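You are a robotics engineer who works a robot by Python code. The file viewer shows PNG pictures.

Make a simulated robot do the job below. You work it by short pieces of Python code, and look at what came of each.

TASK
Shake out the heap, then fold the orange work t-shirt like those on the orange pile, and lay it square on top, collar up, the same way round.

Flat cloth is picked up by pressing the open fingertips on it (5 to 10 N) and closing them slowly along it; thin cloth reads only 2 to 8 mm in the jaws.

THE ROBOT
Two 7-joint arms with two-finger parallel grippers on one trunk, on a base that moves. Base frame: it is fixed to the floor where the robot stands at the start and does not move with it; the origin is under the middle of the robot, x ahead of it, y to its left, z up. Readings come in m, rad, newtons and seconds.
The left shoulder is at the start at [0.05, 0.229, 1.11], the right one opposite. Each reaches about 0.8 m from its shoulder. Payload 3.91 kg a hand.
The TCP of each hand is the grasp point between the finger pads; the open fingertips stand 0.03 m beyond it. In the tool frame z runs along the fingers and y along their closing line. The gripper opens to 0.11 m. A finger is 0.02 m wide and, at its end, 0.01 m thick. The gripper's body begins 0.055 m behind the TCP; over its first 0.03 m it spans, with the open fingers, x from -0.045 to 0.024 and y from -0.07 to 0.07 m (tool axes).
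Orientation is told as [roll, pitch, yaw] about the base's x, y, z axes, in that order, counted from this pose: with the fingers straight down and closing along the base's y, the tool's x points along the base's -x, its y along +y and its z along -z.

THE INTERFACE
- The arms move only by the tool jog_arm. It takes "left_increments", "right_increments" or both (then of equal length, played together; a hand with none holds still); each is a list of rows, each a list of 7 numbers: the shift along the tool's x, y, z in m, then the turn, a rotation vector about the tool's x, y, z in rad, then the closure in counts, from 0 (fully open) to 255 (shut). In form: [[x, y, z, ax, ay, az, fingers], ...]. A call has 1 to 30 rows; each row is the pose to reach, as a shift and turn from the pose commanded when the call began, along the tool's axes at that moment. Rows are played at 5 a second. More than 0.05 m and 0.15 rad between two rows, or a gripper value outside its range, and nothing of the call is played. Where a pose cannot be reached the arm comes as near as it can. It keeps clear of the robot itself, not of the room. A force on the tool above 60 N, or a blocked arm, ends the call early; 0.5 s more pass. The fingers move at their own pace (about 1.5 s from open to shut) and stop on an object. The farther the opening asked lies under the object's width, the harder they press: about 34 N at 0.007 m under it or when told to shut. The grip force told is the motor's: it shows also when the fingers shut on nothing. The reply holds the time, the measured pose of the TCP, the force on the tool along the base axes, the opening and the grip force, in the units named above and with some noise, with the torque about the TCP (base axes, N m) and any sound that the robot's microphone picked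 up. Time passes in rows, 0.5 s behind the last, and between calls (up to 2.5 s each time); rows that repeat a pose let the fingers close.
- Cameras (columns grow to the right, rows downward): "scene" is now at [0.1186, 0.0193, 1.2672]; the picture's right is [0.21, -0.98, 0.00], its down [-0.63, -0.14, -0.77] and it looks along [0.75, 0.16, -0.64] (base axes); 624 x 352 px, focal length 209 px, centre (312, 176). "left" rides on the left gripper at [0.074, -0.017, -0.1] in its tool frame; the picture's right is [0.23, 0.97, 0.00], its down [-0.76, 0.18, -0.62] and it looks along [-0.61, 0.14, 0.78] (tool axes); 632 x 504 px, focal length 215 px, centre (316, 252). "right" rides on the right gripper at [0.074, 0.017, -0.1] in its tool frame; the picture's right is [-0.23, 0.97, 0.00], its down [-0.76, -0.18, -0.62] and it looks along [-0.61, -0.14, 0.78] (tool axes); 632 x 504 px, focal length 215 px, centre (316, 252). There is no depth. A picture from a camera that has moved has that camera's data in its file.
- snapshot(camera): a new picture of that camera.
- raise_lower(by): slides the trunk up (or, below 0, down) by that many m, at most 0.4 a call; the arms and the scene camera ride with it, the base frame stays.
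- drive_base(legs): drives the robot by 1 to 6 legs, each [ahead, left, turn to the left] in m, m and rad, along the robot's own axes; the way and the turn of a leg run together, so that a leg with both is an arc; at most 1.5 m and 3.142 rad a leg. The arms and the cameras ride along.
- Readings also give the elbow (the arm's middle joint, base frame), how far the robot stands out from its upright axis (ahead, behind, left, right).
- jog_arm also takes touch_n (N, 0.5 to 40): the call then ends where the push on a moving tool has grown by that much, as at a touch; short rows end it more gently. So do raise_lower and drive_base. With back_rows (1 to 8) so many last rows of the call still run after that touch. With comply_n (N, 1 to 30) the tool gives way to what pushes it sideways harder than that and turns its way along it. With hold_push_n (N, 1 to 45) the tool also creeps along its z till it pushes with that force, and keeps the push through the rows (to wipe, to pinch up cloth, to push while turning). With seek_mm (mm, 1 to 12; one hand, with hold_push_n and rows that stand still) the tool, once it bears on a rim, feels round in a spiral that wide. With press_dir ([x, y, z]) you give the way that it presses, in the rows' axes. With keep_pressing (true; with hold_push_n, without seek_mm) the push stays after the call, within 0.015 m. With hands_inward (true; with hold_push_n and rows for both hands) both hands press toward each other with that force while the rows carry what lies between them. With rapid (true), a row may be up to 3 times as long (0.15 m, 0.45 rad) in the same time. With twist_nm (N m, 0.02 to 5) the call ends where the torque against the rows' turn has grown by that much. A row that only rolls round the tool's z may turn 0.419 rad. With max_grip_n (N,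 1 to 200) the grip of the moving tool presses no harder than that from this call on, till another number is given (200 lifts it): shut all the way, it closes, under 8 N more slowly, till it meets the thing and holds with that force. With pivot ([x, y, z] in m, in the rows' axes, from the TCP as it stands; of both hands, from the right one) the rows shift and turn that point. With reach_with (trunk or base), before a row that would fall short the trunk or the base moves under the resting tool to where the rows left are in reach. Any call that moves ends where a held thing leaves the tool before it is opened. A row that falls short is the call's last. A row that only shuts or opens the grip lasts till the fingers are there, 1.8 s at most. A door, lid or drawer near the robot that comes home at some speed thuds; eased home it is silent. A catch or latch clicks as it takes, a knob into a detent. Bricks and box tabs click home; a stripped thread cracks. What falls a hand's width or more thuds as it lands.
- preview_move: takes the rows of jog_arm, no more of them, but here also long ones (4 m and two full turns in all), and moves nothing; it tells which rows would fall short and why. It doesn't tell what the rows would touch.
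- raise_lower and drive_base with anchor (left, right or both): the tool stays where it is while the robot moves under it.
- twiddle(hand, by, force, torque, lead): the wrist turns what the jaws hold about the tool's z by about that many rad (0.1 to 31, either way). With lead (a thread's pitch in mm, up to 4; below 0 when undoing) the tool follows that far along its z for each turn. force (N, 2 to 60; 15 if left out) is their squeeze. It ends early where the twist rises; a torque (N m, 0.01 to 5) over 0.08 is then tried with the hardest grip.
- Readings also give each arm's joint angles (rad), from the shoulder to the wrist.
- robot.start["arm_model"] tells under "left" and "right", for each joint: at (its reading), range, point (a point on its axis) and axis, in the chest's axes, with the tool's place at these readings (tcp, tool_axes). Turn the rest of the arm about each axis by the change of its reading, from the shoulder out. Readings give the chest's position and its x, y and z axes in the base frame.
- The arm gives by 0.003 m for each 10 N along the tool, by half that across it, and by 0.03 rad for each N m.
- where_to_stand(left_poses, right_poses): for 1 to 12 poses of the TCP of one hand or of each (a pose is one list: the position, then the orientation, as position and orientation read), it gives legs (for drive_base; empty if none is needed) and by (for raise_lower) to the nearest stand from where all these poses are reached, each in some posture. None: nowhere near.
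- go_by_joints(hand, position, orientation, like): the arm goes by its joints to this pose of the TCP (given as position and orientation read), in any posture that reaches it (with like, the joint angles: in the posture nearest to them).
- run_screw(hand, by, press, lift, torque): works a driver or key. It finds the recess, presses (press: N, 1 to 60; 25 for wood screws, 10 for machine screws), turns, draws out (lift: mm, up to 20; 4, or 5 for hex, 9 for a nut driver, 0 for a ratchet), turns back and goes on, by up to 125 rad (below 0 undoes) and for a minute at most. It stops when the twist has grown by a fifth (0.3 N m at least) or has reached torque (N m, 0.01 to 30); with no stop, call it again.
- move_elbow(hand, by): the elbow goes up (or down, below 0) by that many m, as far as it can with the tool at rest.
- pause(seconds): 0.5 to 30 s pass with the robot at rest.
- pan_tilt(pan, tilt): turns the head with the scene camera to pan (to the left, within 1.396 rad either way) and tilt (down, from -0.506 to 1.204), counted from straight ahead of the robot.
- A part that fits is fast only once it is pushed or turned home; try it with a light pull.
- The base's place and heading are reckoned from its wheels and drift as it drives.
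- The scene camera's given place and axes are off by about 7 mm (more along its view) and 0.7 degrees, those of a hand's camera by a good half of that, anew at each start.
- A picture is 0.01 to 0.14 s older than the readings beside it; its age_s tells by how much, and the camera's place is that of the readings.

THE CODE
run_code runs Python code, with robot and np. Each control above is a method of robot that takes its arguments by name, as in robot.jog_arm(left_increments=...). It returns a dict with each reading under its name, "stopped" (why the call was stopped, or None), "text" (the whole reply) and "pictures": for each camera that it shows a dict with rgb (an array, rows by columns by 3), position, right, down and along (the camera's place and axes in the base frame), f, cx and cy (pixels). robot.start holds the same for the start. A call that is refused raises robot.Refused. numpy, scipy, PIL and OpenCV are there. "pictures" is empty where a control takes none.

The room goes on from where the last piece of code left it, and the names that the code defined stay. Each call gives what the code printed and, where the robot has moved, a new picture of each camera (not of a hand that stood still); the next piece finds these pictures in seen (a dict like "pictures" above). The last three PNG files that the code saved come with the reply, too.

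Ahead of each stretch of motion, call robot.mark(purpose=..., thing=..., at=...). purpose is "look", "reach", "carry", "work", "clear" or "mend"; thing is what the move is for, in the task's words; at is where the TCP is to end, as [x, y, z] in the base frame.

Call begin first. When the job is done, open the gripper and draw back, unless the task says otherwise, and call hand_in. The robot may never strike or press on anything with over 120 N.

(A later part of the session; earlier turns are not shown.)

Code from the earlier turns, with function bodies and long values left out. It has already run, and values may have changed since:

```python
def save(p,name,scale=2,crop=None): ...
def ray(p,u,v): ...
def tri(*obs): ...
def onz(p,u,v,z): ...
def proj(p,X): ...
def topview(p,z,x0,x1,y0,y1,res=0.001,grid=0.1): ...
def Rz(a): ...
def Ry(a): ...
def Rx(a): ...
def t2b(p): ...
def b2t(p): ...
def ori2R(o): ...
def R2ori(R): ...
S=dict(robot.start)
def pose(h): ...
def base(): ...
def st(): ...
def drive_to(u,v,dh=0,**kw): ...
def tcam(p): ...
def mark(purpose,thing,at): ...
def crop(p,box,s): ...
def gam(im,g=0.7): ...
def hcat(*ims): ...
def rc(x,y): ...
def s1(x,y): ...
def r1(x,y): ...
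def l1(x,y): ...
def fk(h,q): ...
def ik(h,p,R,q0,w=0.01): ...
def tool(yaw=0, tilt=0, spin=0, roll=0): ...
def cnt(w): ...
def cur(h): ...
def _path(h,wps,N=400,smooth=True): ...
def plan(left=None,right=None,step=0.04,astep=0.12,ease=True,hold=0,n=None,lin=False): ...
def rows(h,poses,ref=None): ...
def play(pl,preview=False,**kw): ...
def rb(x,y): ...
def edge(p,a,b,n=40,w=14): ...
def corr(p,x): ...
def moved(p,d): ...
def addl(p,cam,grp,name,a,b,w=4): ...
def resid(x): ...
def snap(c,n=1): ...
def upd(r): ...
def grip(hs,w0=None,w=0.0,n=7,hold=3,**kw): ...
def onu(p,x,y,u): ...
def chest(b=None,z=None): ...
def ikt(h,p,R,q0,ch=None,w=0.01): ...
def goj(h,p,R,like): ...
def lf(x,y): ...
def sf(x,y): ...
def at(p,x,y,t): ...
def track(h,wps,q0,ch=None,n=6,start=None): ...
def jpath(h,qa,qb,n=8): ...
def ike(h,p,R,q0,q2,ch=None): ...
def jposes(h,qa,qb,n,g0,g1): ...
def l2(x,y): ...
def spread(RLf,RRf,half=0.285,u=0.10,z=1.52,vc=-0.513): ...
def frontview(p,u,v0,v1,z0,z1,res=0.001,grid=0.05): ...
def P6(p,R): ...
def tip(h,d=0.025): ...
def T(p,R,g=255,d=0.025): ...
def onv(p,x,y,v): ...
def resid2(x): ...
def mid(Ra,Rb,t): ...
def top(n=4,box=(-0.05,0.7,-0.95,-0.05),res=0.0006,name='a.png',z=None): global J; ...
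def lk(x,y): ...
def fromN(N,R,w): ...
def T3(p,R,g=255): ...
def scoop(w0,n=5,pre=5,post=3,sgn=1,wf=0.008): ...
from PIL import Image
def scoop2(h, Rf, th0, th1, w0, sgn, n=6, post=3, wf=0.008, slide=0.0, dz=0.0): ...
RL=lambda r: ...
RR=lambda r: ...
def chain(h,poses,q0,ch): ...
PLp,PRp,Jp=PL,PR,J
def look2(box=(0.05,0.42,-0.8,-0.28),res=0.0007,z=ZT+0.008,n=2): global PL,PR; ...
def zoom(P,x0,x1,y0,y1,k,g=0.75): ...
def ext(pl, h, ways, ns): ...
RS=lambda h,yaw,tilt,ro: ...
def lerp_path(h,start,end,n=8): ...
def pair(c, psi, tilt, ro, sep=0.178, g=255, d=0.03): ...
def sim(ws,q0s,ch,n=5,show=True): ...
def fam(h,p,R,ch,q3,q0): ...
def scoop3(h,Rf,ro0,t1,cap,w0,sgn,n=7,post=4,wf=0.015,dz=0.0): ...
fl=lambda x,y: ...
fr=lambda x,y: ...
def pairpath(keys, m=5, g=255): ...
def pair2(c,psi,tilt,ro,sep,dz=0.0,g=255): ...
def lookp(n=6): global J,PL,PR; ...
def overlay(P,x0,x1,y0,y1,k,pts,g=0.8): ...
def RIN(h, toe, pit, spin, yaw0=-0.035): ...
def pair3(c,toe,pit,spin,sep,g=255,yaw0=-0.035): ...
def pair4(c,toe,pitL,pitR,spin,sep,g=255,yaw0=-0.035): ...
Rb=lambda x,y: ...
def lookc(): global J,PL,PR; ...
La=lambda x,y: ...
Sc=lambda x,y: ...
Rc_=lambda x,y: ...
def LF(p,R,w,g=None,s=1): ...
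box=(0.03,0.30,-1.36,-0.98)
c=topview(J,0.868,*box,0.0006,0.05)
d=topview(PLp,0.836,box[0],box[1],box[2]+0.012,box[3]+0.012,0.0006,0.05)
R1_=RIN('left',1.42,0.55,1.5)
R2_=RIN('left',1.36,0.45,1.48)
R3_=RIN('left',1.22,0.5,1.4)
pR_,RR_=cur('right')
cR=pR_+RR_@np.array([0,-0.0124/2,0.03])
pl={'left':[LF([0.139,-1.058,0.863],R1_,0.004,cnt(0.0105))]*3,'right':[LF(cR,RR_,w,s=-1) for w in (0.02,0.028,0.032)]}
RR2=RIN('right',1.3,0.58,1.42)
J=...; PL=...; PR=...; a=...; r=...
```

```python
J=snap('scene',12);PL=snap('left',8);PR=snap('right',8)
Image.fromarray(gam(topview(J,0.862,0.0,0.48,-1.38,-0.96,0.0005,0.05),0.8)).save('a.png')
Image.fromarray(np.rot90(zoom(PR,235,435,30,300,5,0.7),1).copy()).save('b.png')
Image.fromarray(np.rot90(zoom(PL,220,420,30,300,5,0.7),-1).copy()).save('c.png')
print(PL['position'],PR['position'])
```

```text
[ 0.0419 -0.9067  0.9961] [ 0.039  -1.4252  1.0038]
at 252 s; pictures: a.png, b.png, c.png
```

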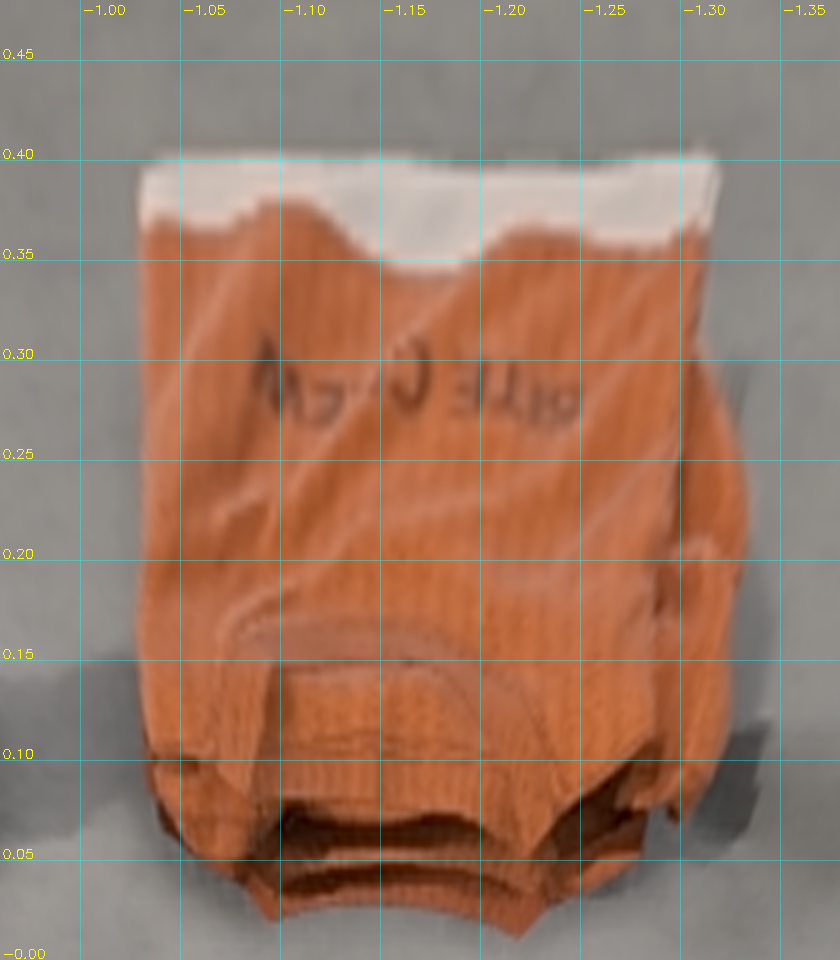

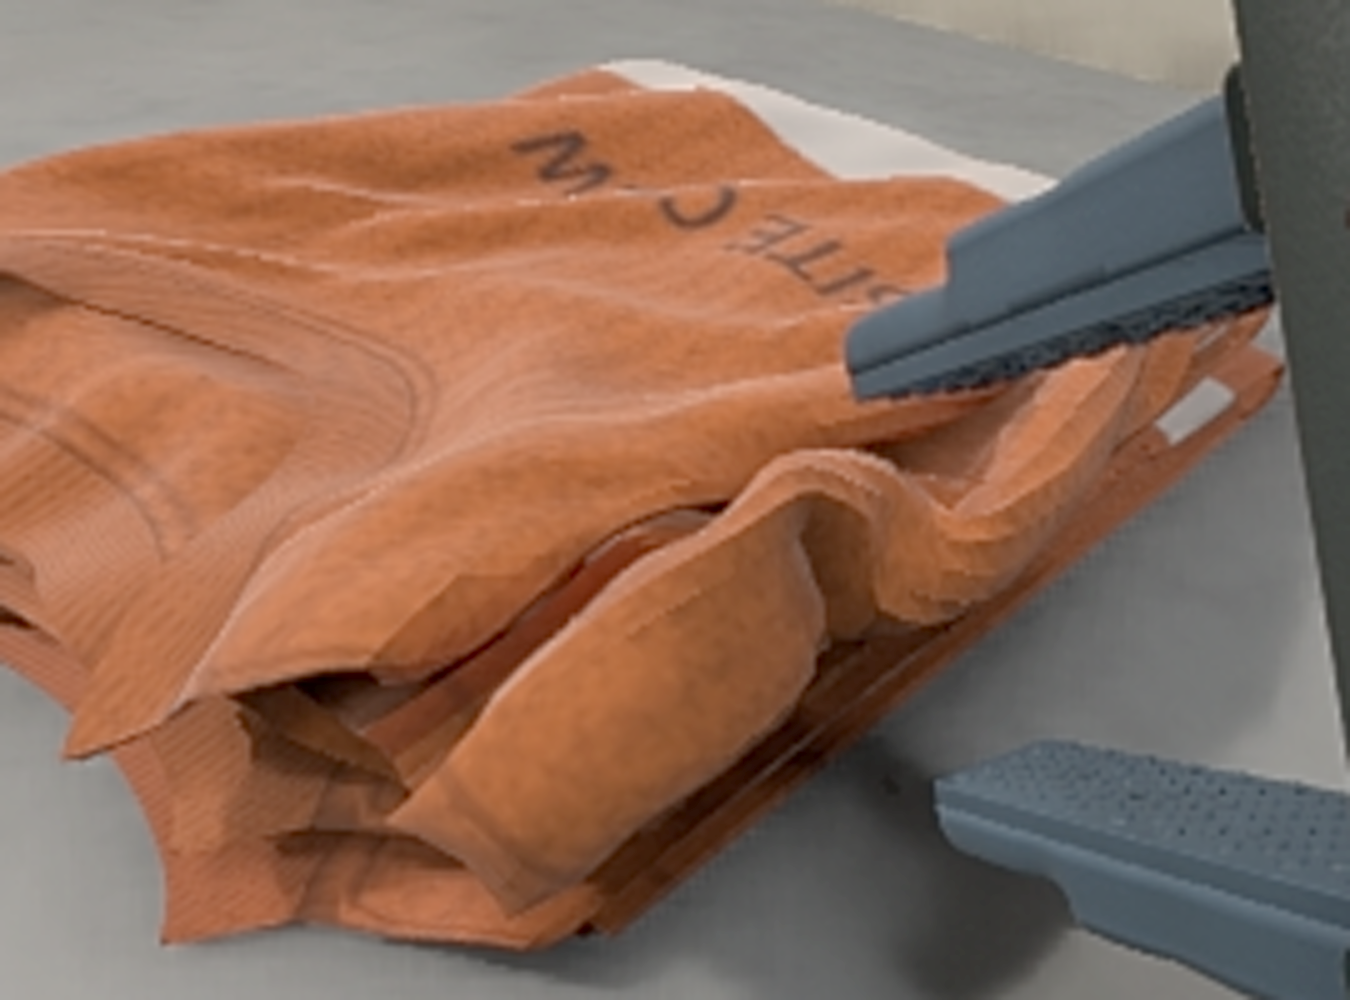

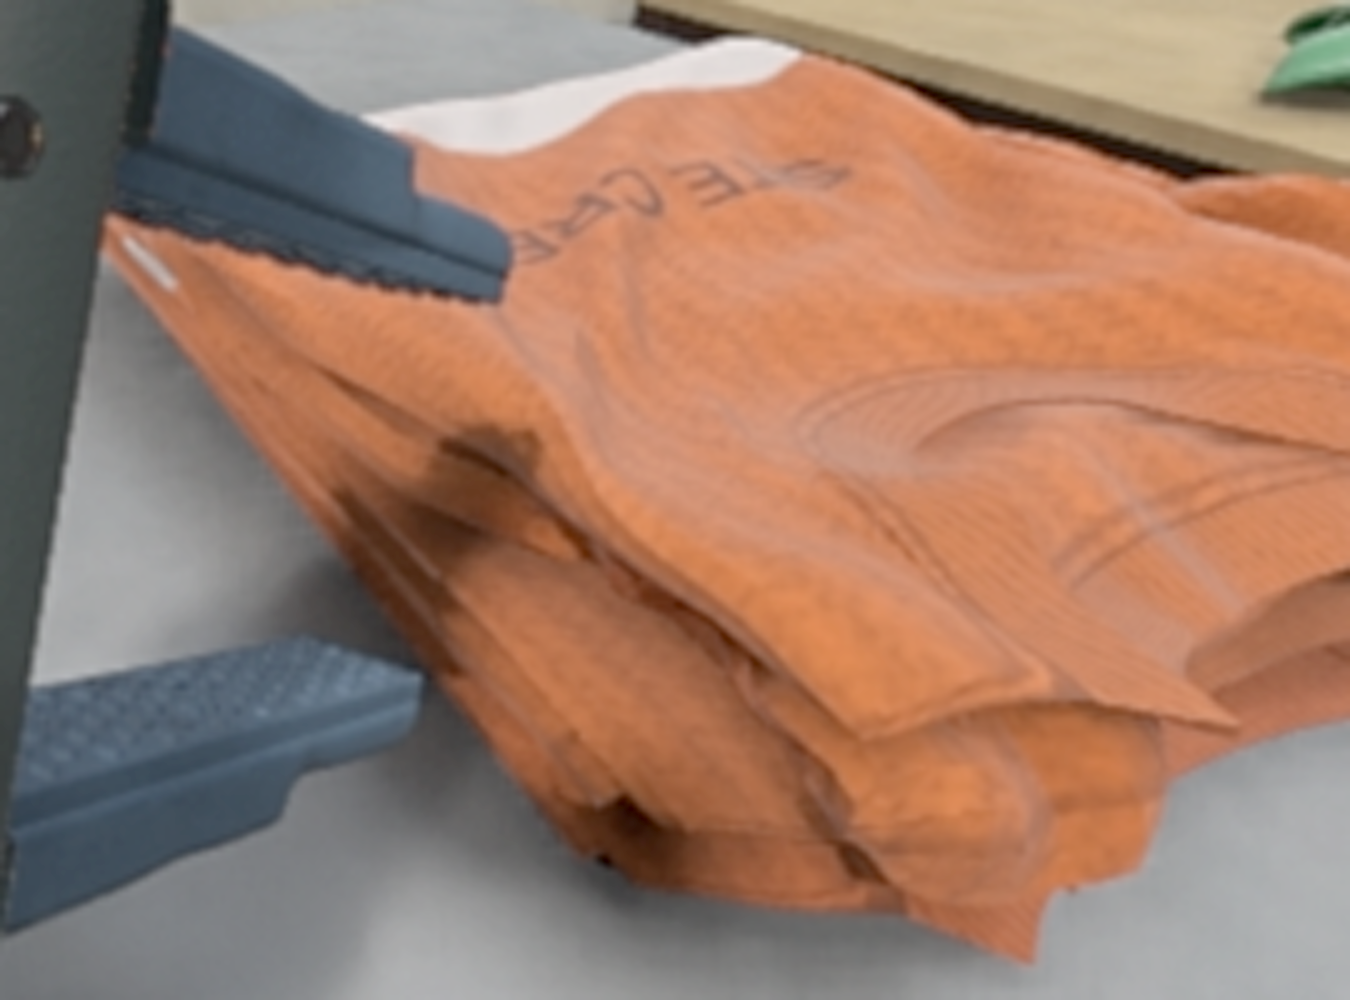

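```python
Image.fromarray(zoom(J,335,395,120,205,13,0.75)).save('a.png')
Rb=lambda x,y:(PR,435-y/5,30+x/5)
Sc=lambda x,y:(J,235+x/8,100+y/8)
for n_,o in {'hem corner':(Rb(510,915),Sc(1128,675)),'inner tip':(Rb(385,820),Sc(1020,655)),'pleat top':(Rb(810,455),Sc(1055,388)),'neck R':(Rb(68,755),Sc(860,718)),
 'shoulder R':(Rb(380,680),Sc(1040,582)),'low neck':(Rb(163,942),Sc(875,830)),'S':(Rb(880,295),Sc(835,290)),'C':(Rb(695,208),Sc(625,262)),'W':(Rb(548,152),Sc(430,265))}.items():
    x,e=tri(*o);print(n_,x.round(4),np.round(e,4))
```

```text
hem corner [ 0.0866 -1.3061  0.8462] [0.0016 0.0016]
inner tip [ 0.0884 -1.2752  0.8501] [0.0007 0.0007]
pleat top [ 0.1715 -1.2965  0.8881] [0.0005 0.0005]
neck R [ 0.0664 -1.2246  0.8504] [0.0019 0.0019]
shoulder R [ 0.0943 -1.2769  0.8756] [0.0016 0.0016]
low neck [ 0.0604 -1.2324  0.8098] [0.0018 0.0018]
S [ 0.2612 -1.24    0.8726] [0.0022 0.0022]
C [ 0.2683 -1.1647  0.8775] [0.0001 0.0001]
W [ 0.2723 -1.0945  0.8755] [0.001 0.001]
at 252 s; pictures: a.png
```

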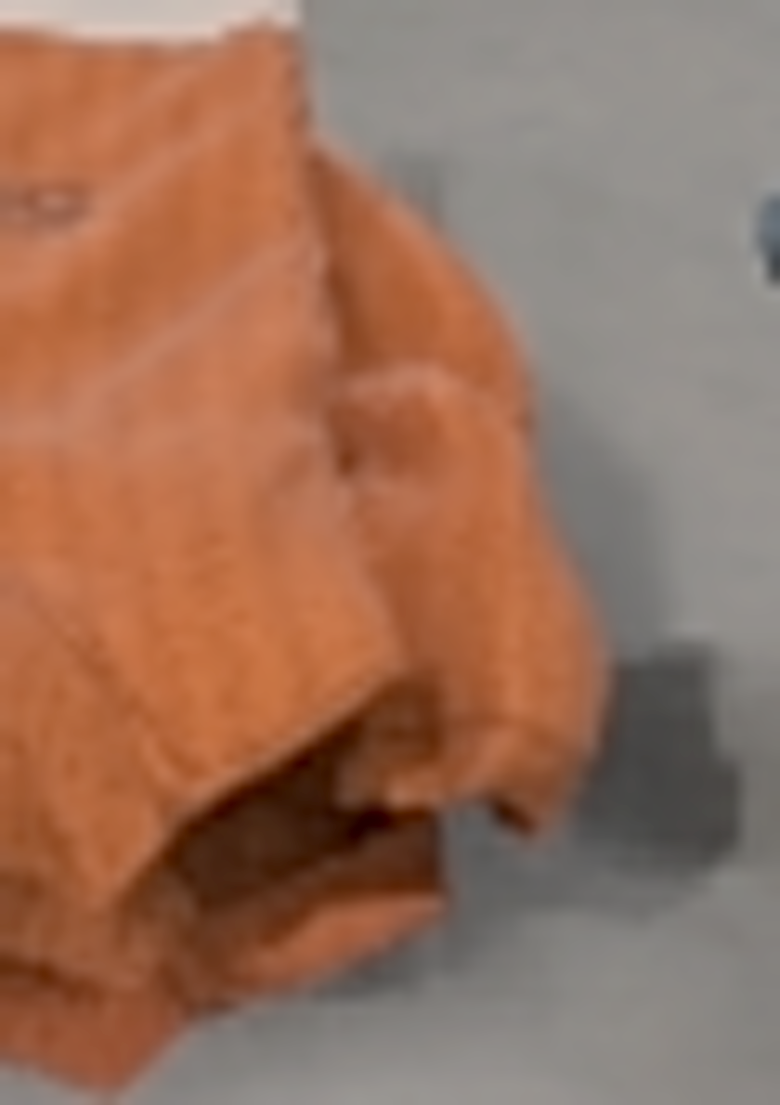

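```python
J_low,PL_low,PR_low=J,PL,PR
mark('clear','orange work t-shirt on the pile',[0.127,-1.17,1.17])
r=upd(robot.raise_lower(by=0.25));print(r['stopped']);st()
J=snap('scene',12);PL=snap('left',6);PR=snap('right',6)
Image.fromarray(zoom(J,250,380,150,270,9,0.8)).save('a.png')
Image.fromarray(np.hstack([gam(topview(P_,0.858,0.0,0.48,-1.38,-0.96,0.0008,0.05),0.8) for P_ in (PL,J,PR)])).save('b.png')
```

```text
None
t 255.3 stopped None base [-0.3884 -1.1528 -0.025 ] chest z 1.2591 out [0.55, 0.3, 0.57, 0.56]
left [ 0.1297 -0.9552  1.1706] z [ 0.27 -0.83 -0.48] y [-0.31  0.4  -0.86] F [-0.3  0.2  0.1] open 0.0506 g 0.1 
    q [1.709, 1.164, -1.737, 1.714, -0.628, 0.798, -2.492] elb [-0.19 -0.65  1.27]
right [ 0.125  -1.3839  1.1707] z [ 0.25  0.8  -0.55] y [0.31 0.47 0.82] F [-0.2 -0.5 -0.6] open 0.0506 g 0.1 
    q [1.553, 1.122, -1.497, 1.632, -0.785, 0.979, -2.429] elb [-0.2  -1.66  1.26]
at 255 s; pictures: scene, right, left, a.png, b.png
```

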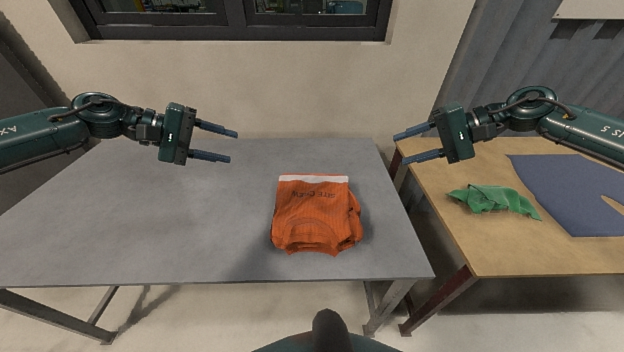

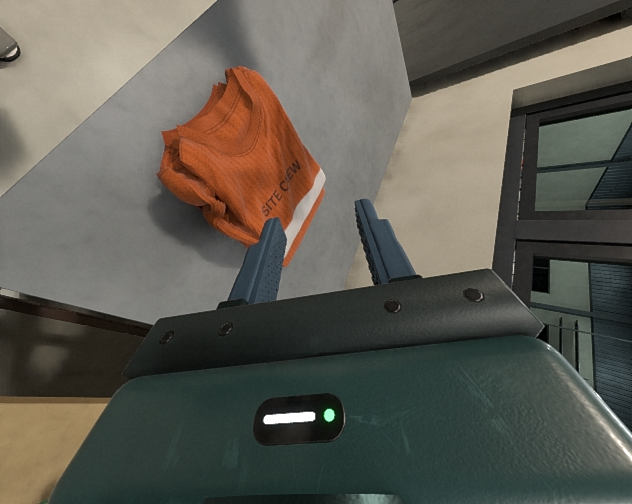

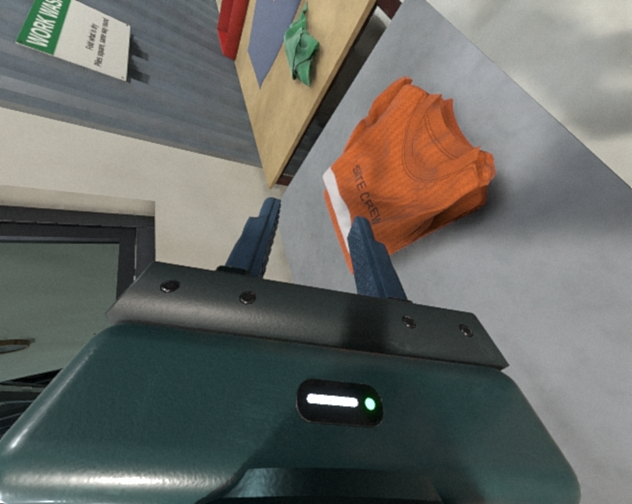

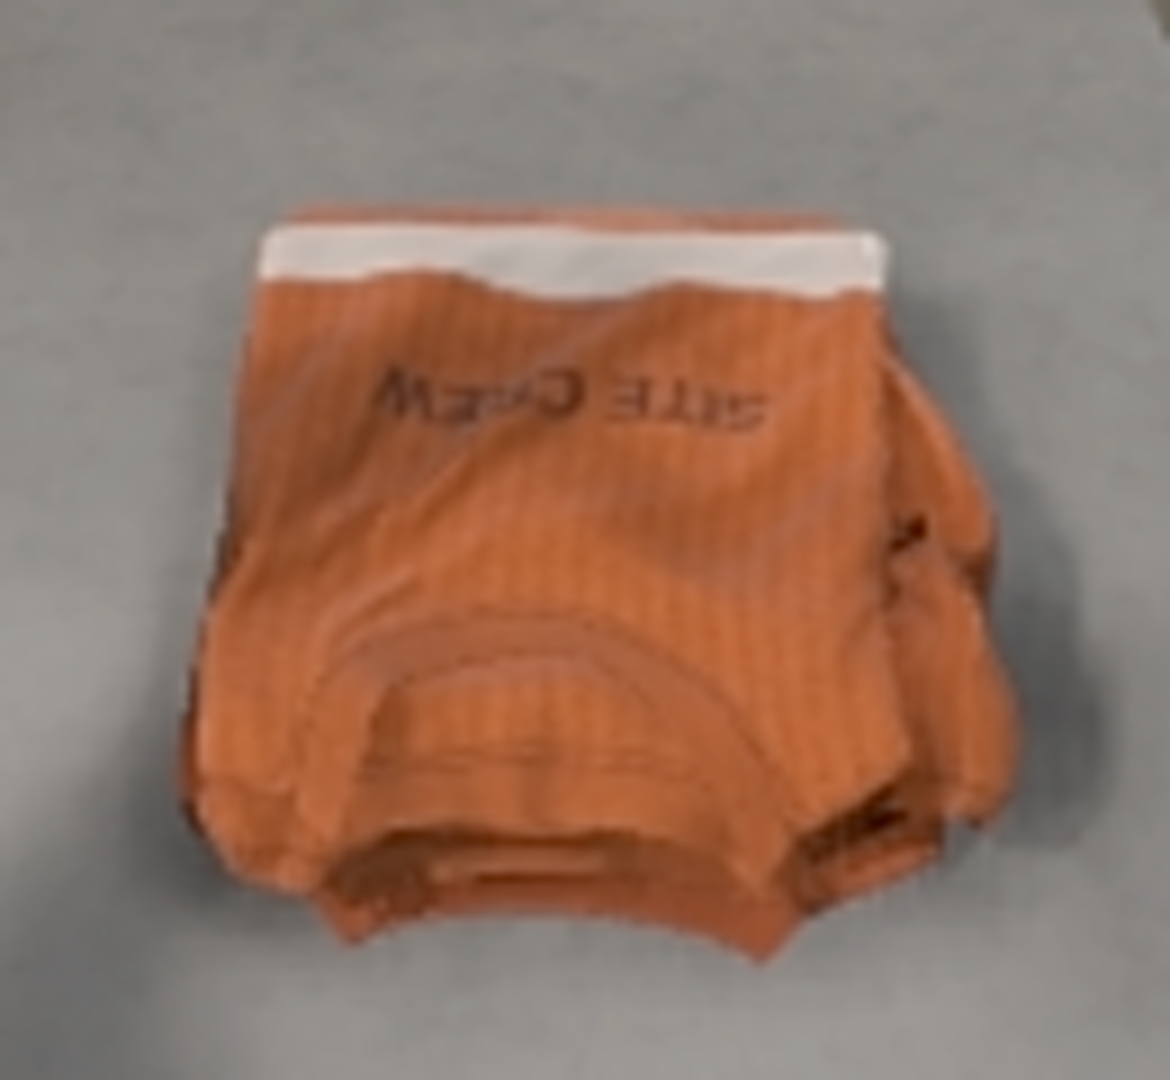

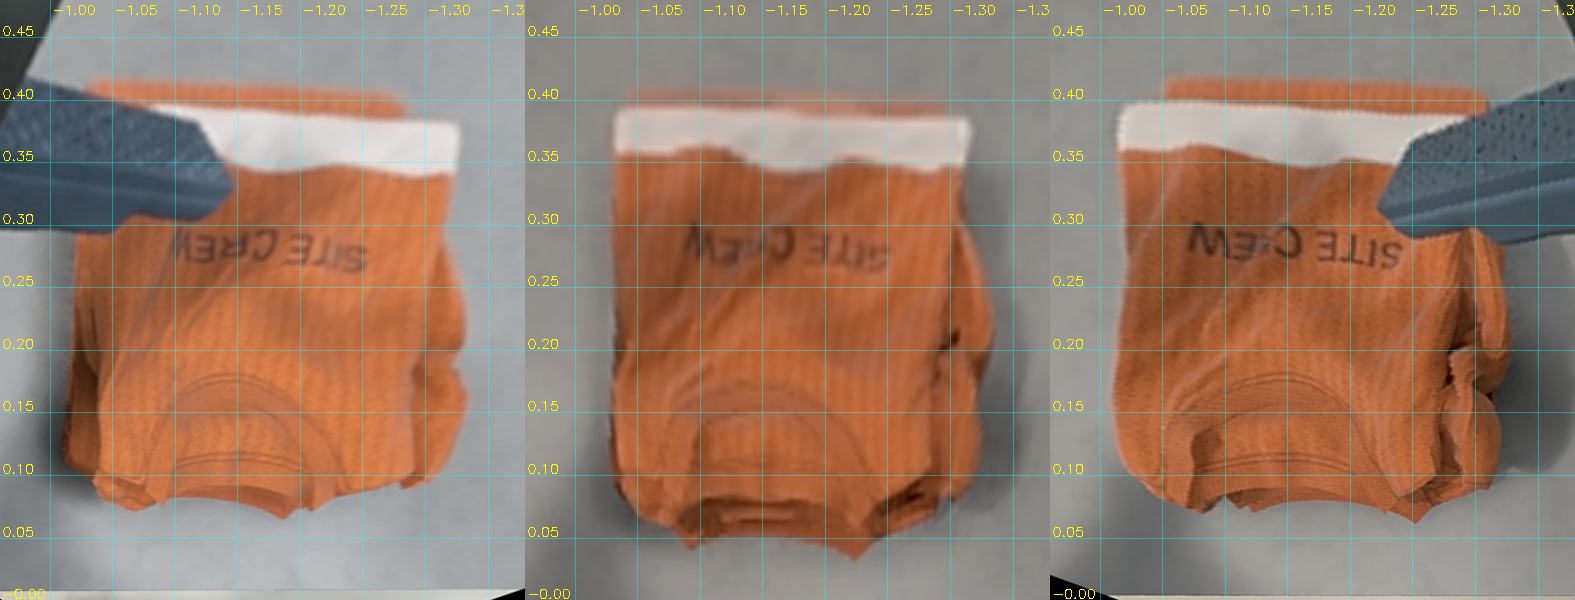

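```python
J_hi,PL_hi,PR_hi=J,PL,PR
ch=chest([-0.21,-1.158,-0.025],1.259)
def pairD(c,sep,pit,g,yaw0=-0.03): return pair3(c,np.pi/2,pit,np.pi/2,sep,g,yaw0)
sh=np.array([-0.21+0.3884,-0.005,0])
st0=tuple((cur(h)[0]+sh,cur(h)[1]) for h in('left','right'))
ws=[st0,pairD([0.345,-1.172,0.99],0.25,1.1,cnt(0.05)),pairD([0.352,-1.173,0.895],0.184,1.52,cnt(0.05)),pairD([0.378,-1.170,0.855],0.184,1.52,cnt(0.05))]
sim(ws,{h:S[h+'_joint angles'] for h in('left','right')},ch,8)
mark('mend','folded end of the orange work t-shirt',[0.305,-1.175,1.17])
r=drive_to(-0.21,-1.158,-0.025);print(r['stopped']);st()
J=snap('scene',12)
Image.fromarray(gam(topview(J,0.858,0.0,0.48,-1.38,-0.96,0.0005,0.05),0.8)).save('a.png')
pl=plan(left=[w[0] for w in ws[1:3]],right=[w[1] for w in ws[1:3]],step=0.03,astep=0.11)
r=play(pl,preview=True)
```

```text
left 1 [ 1.65  0.59 -1.95  1.29 -0.97  1.01 -2.67] 0.0 0.0 elb [ 0.12 -0.78  1.27] wr [ 0.35 -0.95  1.19]
left 2 [ 1.59  0.2  -2.17  1.05 -1.19  1.04 -2.4 ] 0.0 0.0 elb [ 0.15 -0.89  1.25] wr [ 0.36 -1.07  1.11]
left 3 [ 1.44  0.1  -2.14  0.75 -1.16  1.06 -2.57] 0.0 0.0 elb [ 0.15 -0.92  1.21] wr [ 0.38 -1.07  1.07]
right 1 [ 1.52  0.63 -1.73  1.3  -1.15  1.1  -2.59] 0.0 0.0 elb [ 0.09 -1.56  1.24] wr [ 0.34 -1.4   1.19]
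right 2 [ 1.49  0.26 -1.95  1.06 -1.4   1.14 -2.35] 0.0 0.0 elb [ 0.14 -1.46  1.23] wr [ 0.35 -1.28  1.11]
right 3 [ 1.37  0.12 -1.93  0.75 -1.37  1.13 -2.52] 0.0 0.0 elb [ 0.14 -1.41  1.19] wr [ 0.37 -1.27  1.07]
None
t 257.2 stopped None base [-0.2141 -1.1605 -0.028 ] chest z 1.2594 out [0.55, 0.3, 0.57, 0.56]
left [ 0.3063 -0.9623  1.1708] z [ 0.27 -0.84 -0.48] y [-0.31  0.4  -0.86] F [-0.2  0.3  0.1] open 0.0506 g 0.0 
    q [1.709, 1.164, -1.737, 1.714, -0.63, 0.799, -2.492] elb [-0.01 -0.66  1.27]
right [ 0.2994 -1.3909  1.1712] z [ 0.25  0.8  -0.55] y [0.31 0.47 0.82] F [-0.4 -0.7 -0.5] open 0.0506 g 0.0 
    q [1.553, 1.122, -1.496, 1.632, -0.785, 0.979, -2.428] elb [-0.02 -1.66  1.26]
13 rows: every row is in reach
at 257 s; pictures: scene, right, left, a.png
```

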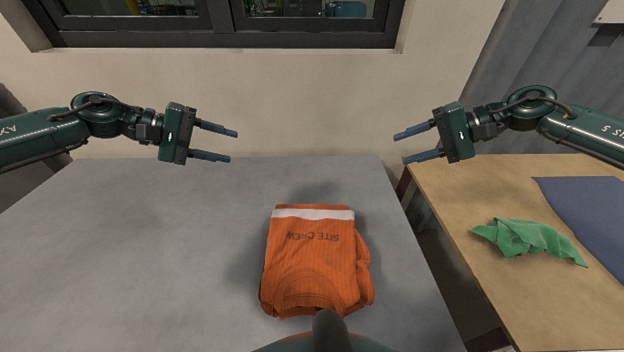

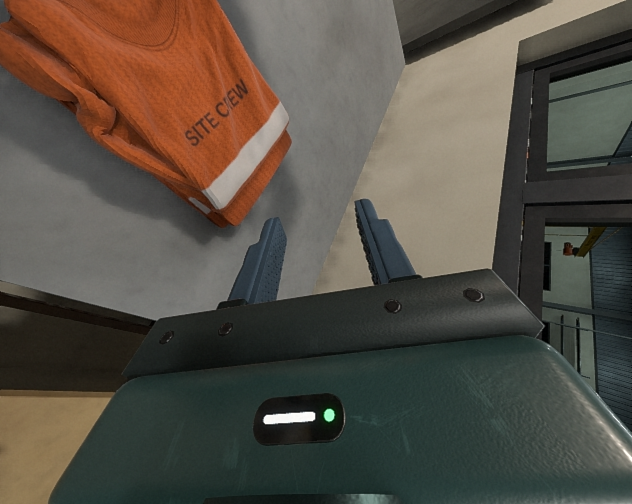

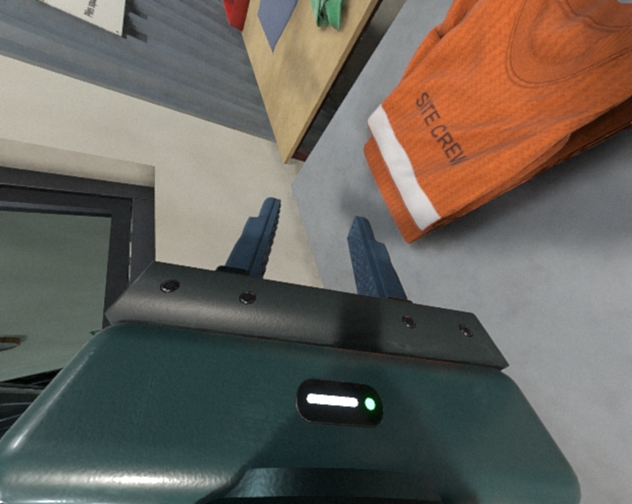

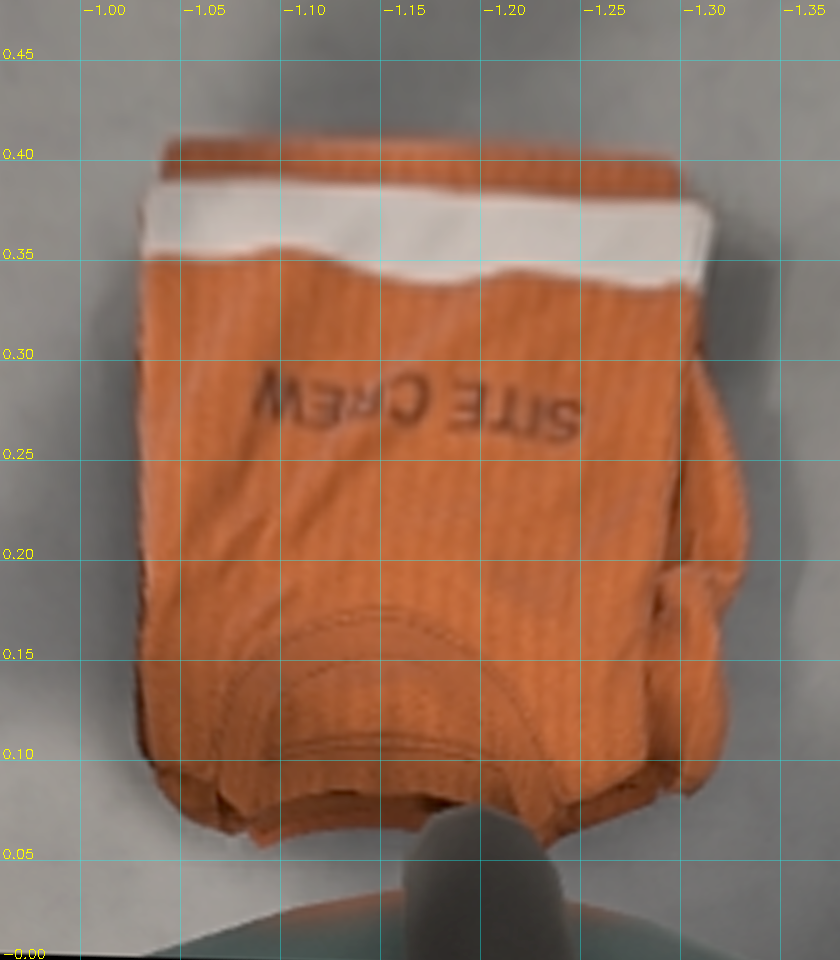

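```python
PL=snap('left',8);PR=snap('right',8)
Image.fromarray(np.rot90(zoom(PR,0,310,0,245,4.5,0.75),1).copy()).save('a.png')
Image.fromarray(np.rot90(zoom(PL,350,632,0,255,4.5,0.75),-1).copy()).save('b.png')
Image.fromarray(np.hstack([gam(topview(P_,0.858,0.05,0.48,-1.38,-0.96,0.0006,0.05),0.8) for P_ in (PL,PR)])).save('c.png')
print(PL['position'],PR['position'])
print('stripe far L',tri((PL,440,219),(PR,281,103)),tri((PL,440,219),(PR,289,122)))
print('stripe far R',tri((PL,368,122),(PR,219,211)))
print('pile far L',tri((PL,408,242),(PR,291,146)),'pile far R',tri((PL,364,146),(PR,234,224)))
```

```text
[ 0.2188 -0.913   1.2458] [ 0.2133 -1.4313  1.2533]
stripe far L (array([ 0.3465, -1.0317,  0.8725]), [0.0014794057007865063, 0.001479405700786552]) (array([ 0.368 , -1.038 ,  0.8632]), [0.01899324225995428, 0.018993242259954128])
stripe far R (array([ 0.365 , -1.307 ,  0.8673]), [0.0009636193380617403, 0.0009636193380617185])
pile far L (array([ 0.4376, -1.041 ,  0.8297]), [0.003061576731369018, 0.0030615767313688395]) pile far R (array([ 0.4148, -1.3004,  0.8371]), [0.0003857711792631629, 0.00038577117926291585])
at 257 s; pictures: a.png, b.png, c.png
```

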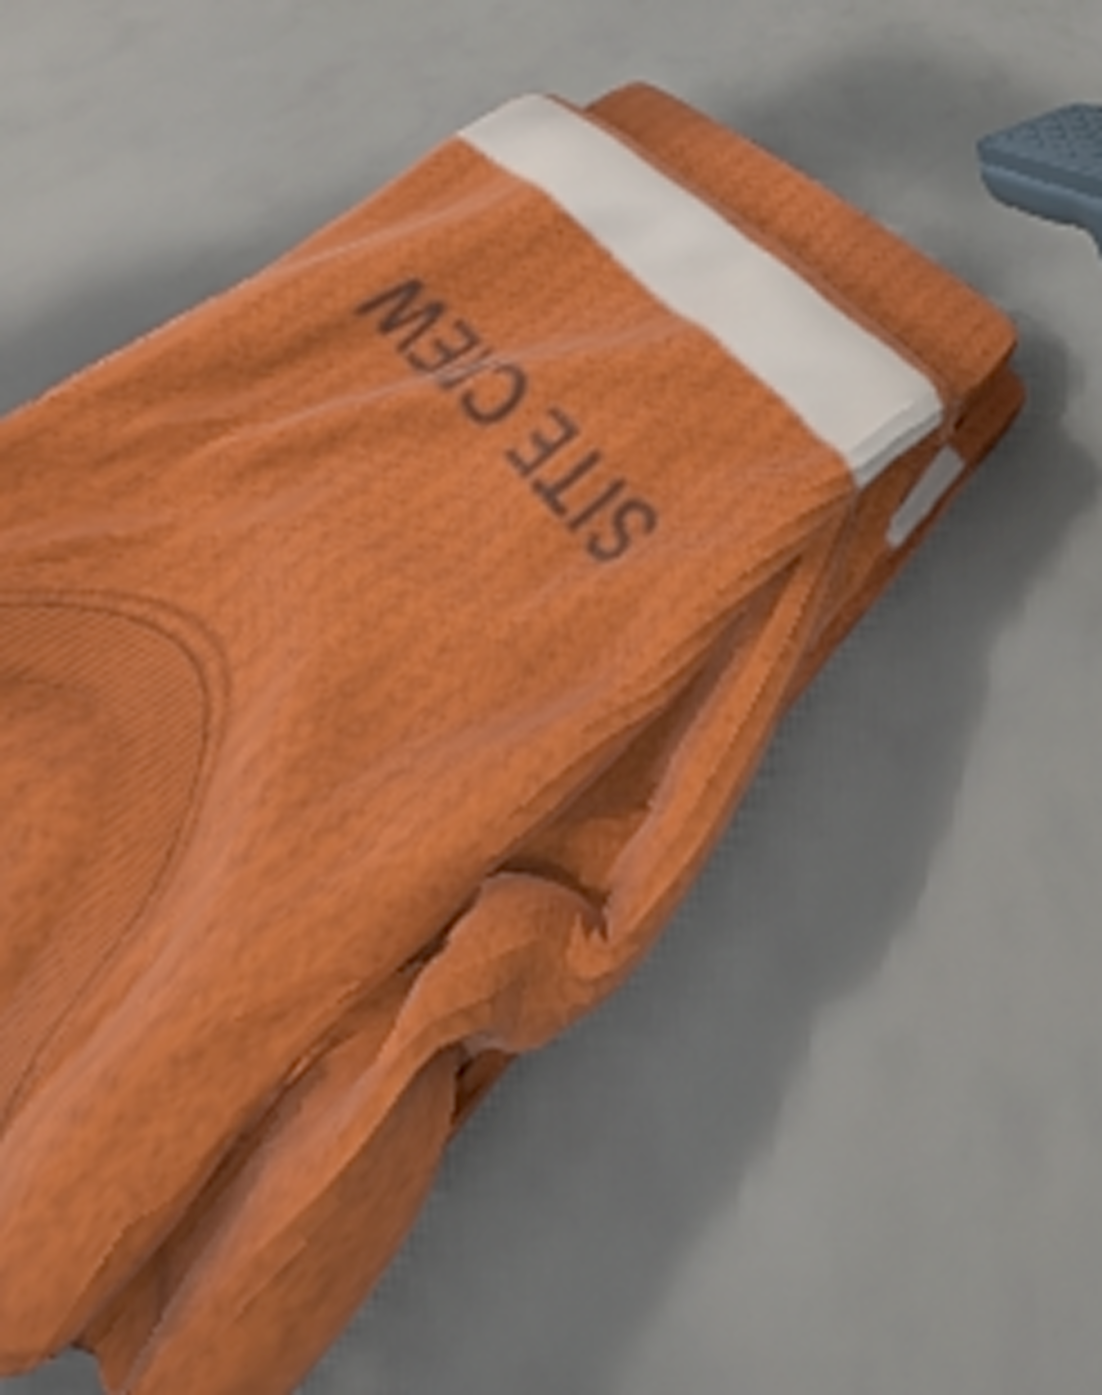

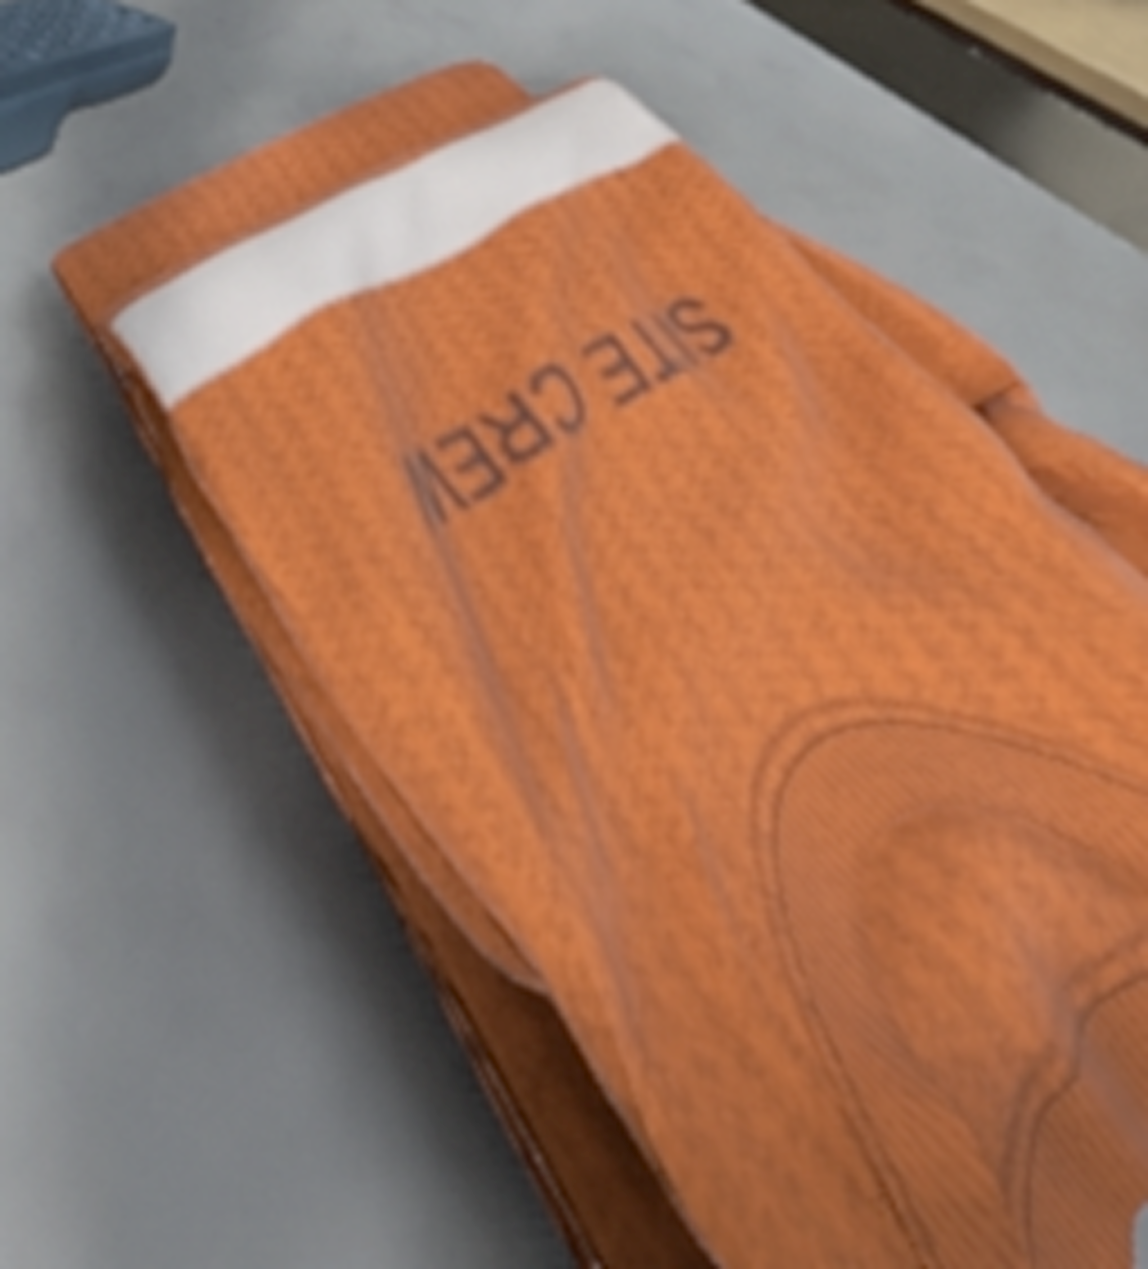

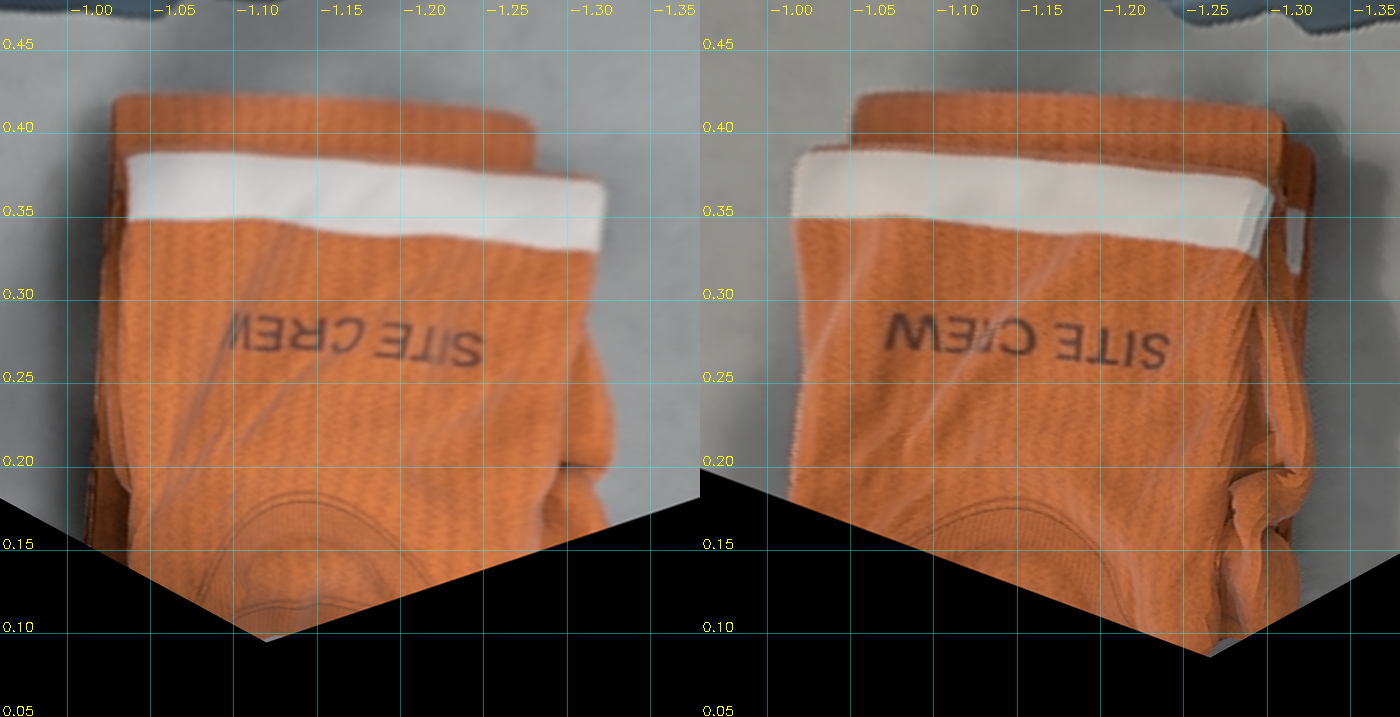

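```python
g5=cnt(0.05)
ws=[pairD([0.338,-1.173,0.99],0.25,1.1,g5,-0.055),pairD([0.349,-1.173,0.90],0.184,1.52,g5,-0.055),pairD([0.350,-1.173,0.866],0.184,1.54,g5,-0.055)]
pl=plan(left=[w[0] for w in ws],right=[w[1] for w in ws],step=0.03,astep=0.11)
# ease the last centimetres
pl={h:v[:-1] for h,v in pl.items()}
for k,h in enumerate(('left','right')): ext(pl,h,[ws[-1][k]],[2])
r=play(pl,preview=True)
if 'every row' in r['text']:
    mark('mend','folded end of the orange work t-shirt',[0.35,-1.173,0.886])
    r=play(pl);st()
    bias={h:np.array(S[h+'_ft_force']) for h in('left','right')}
    r=upd(robot.jog_arm(left_increments=[[0,0,0,0,0,0,g5]]*6,right_increments=[[0,0,0,0,0,0,g5]]*6,hold_push_n=3.5))
    st();print(tip('left',0.03),tip('right',0.03))
    PL=snap('left',4);PR=snap('right',4);J=snap('scene',8)
    Image.fromarray(np.hstack([gam(topview(P_,0.858,0.05,0.48,-1.38,-0.96,0.0008,0.05),0.8) for P_ in (PL,J,PR)])).save('a.png')
```

```text
15 rows: every row is in reach
["left joints allow a turn about the tool's z of: [0.524, -5.585]", "right joints allow a turn about the tool's z of: [5.411, -0.524]"]
t 260.7 stopped None base [-0.2137 -1.1606 -0.028 ] chest z 1.2591 out [0.61, 0.3, 0.34, 0.35]
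left [ 0.355  -1.0805  0.8964] z [-0.   -0.03 -1.  ] y [ 0.06  1.   -0.03] F [0.  0.3 0.3] open 0.0506 g 0.0 
    q [1.52, 0.159, -2.178, 0.974, -1.211, 1.026, -2.443] elb [ 0.15 -0.91  1.23]
right [ 0.3448 -1.2657  0.8957] z [-0.    0.03 -1.  ] y [0.05 1.   0.03] F [ 0.3 -0.1  0.2] open 0.0497 g 0.0 
    q [1.435, 0.216, -1.97, 1.009, -1.429, 1.119, -2.334] elb [ 0.13 -1.45  1.21]
t 262.3 stopped None base [-0.2136 -1.1605 -0.028 ] chest z 1.2591 out [0.61, 0.3, 0.34, 0.35]
left [ 0.3559 -1.0806  0.8892] z [-0.   -0.03 -1.  ] y [ 0.06  1.   -0.03] F [-0.1  0.2  0.8] open 0.0506 g 0.2 
    q [1.501, 0.15, -2.176, 0.951, -1.213, 1.021, -2.454] elb [ 0.15 -0.91  1.23]
right [ 0.345  -1.2658  0.8898] z [-0.    0.03 -1.  ] y [0.05 1.   0.03] F [ 0.1 -0.5  1.4] open 0.0497 g 0.1 
    q [1.421, 0.209, -1.97, 0.991, -1.431, 1.112, -2.342] elb [ 0.13 -1.44  1.2 ]
[ 0.3558 -1.0814  0.8592] [ 0.345  -1.265   0.8598]
at 262 s; pictures: scene, right, left, a.png
```

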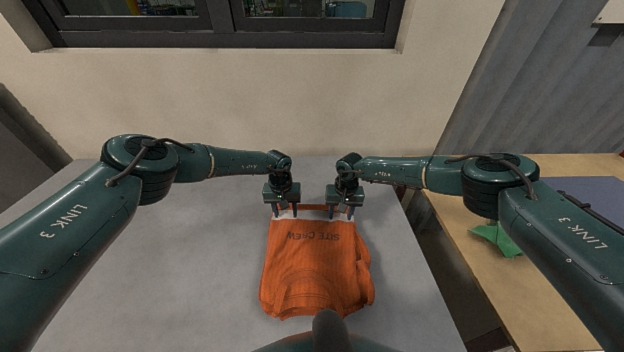

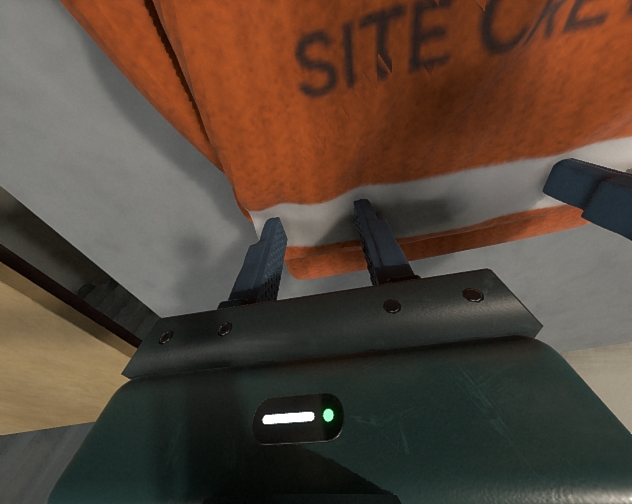

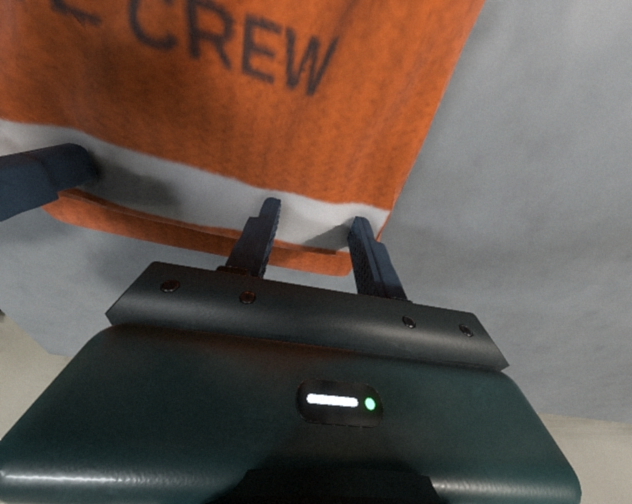

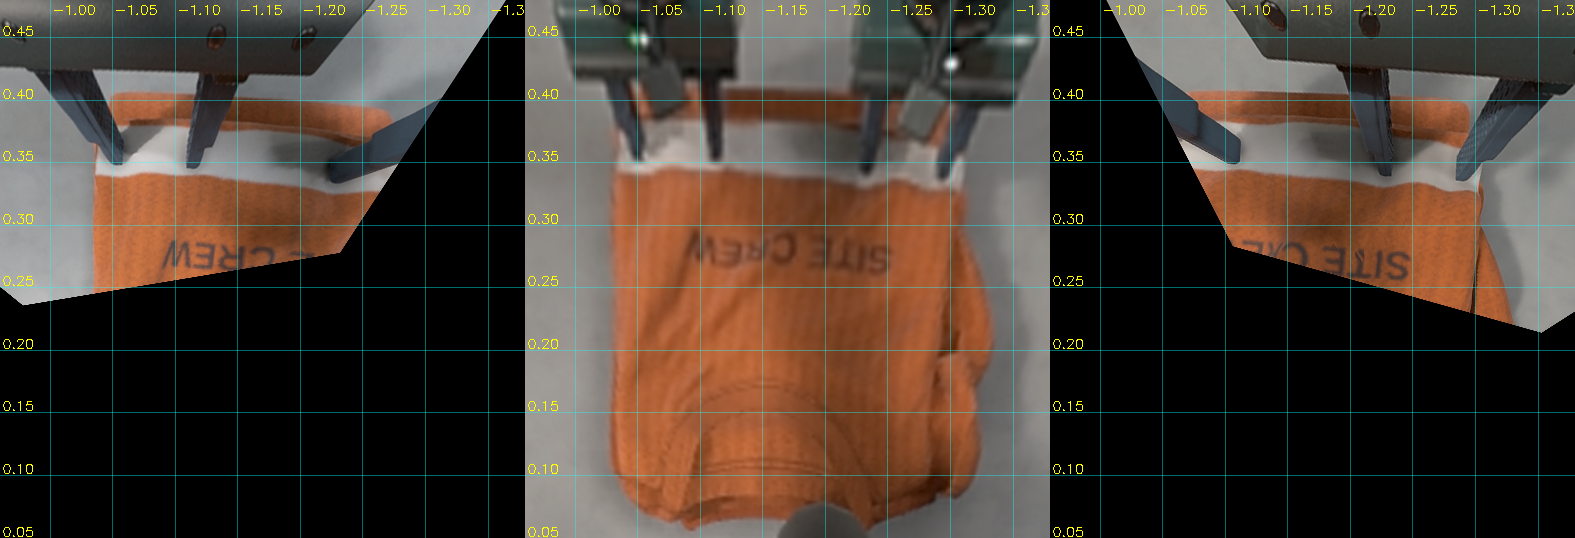

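```python
def slide(du,dv,n,pre=0,dz=0.0,push=3.5):
    kw={}
    for h in('left','right'):
        R=cur(h)[1];rw=[]
        for i in range(pre): rw.append([*map(float,R.T@np.array([0,0,-dz*(i+1)/pre])),0,0,0,g5])
        for i in range(n): rw.append([*map(float,R.T@np.array([du*(i+1)/n,dv*(i+1)/n,-dz])),0,0,0,g5])
        kw[h+'_increments']=rw
    r=upd(robot.jog_arm(**kw,hold_push_n=push));print(r['stopped']);return r
J_b=J
mark('mend','orange work t-shirt: slide it square on the pile',[0.365,-1.171,0.886])
r=slide(0.015,0.002,5,pre=4,dz=0.002);st();print(tip('left',0.03),tip('right',0.03))
PL=snap('left',4);PR=snap('right',4);J=snap('scene',10)
Image.fromarray(np.hstack([gam(topview(P_,0.858,0.03,0.48,-1.38,-0.96,0.0006,0.05),0.8) for P_ in (J_b,J)])).save('a.png')
```

```text
None
t 264.5 stopped None base [-0.2136 -1.1605 -0.028 ] chest z 1.2591 out [0.63, 0.3, 0.32, 0.33]
left [ 0.3699 -1.079   0.8831] z [-0.01 -0.03 -1.  ] y [ 0.06  1.   -0.03] F [-1.5  0.3  2.6] open 0.0506 g 0.1 
    q [1.456, 0.11, -2.154, 0.815, -1.196, 1.052, -2.532] elb [ 0.15 -0.92  1.21]
right [ 0.3592 -1.2633  0.8859] z [-0.    0.03 -1.  ] y [0.05 1.   0.03] F [-1.5 -0.2  2.6] open 0.0497 g 0.0 
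    q [1.391, 0.154, -1.951, 0.859, -1.41, 1.131, -2.417] elb [ 0.14 -1.43  1.2 ]
[ 0.3697 -1.0798  0.8531] [ 0.3592 -1.2624  0.8559]
at 265 s; pictures: scene, right, left, a.png
```

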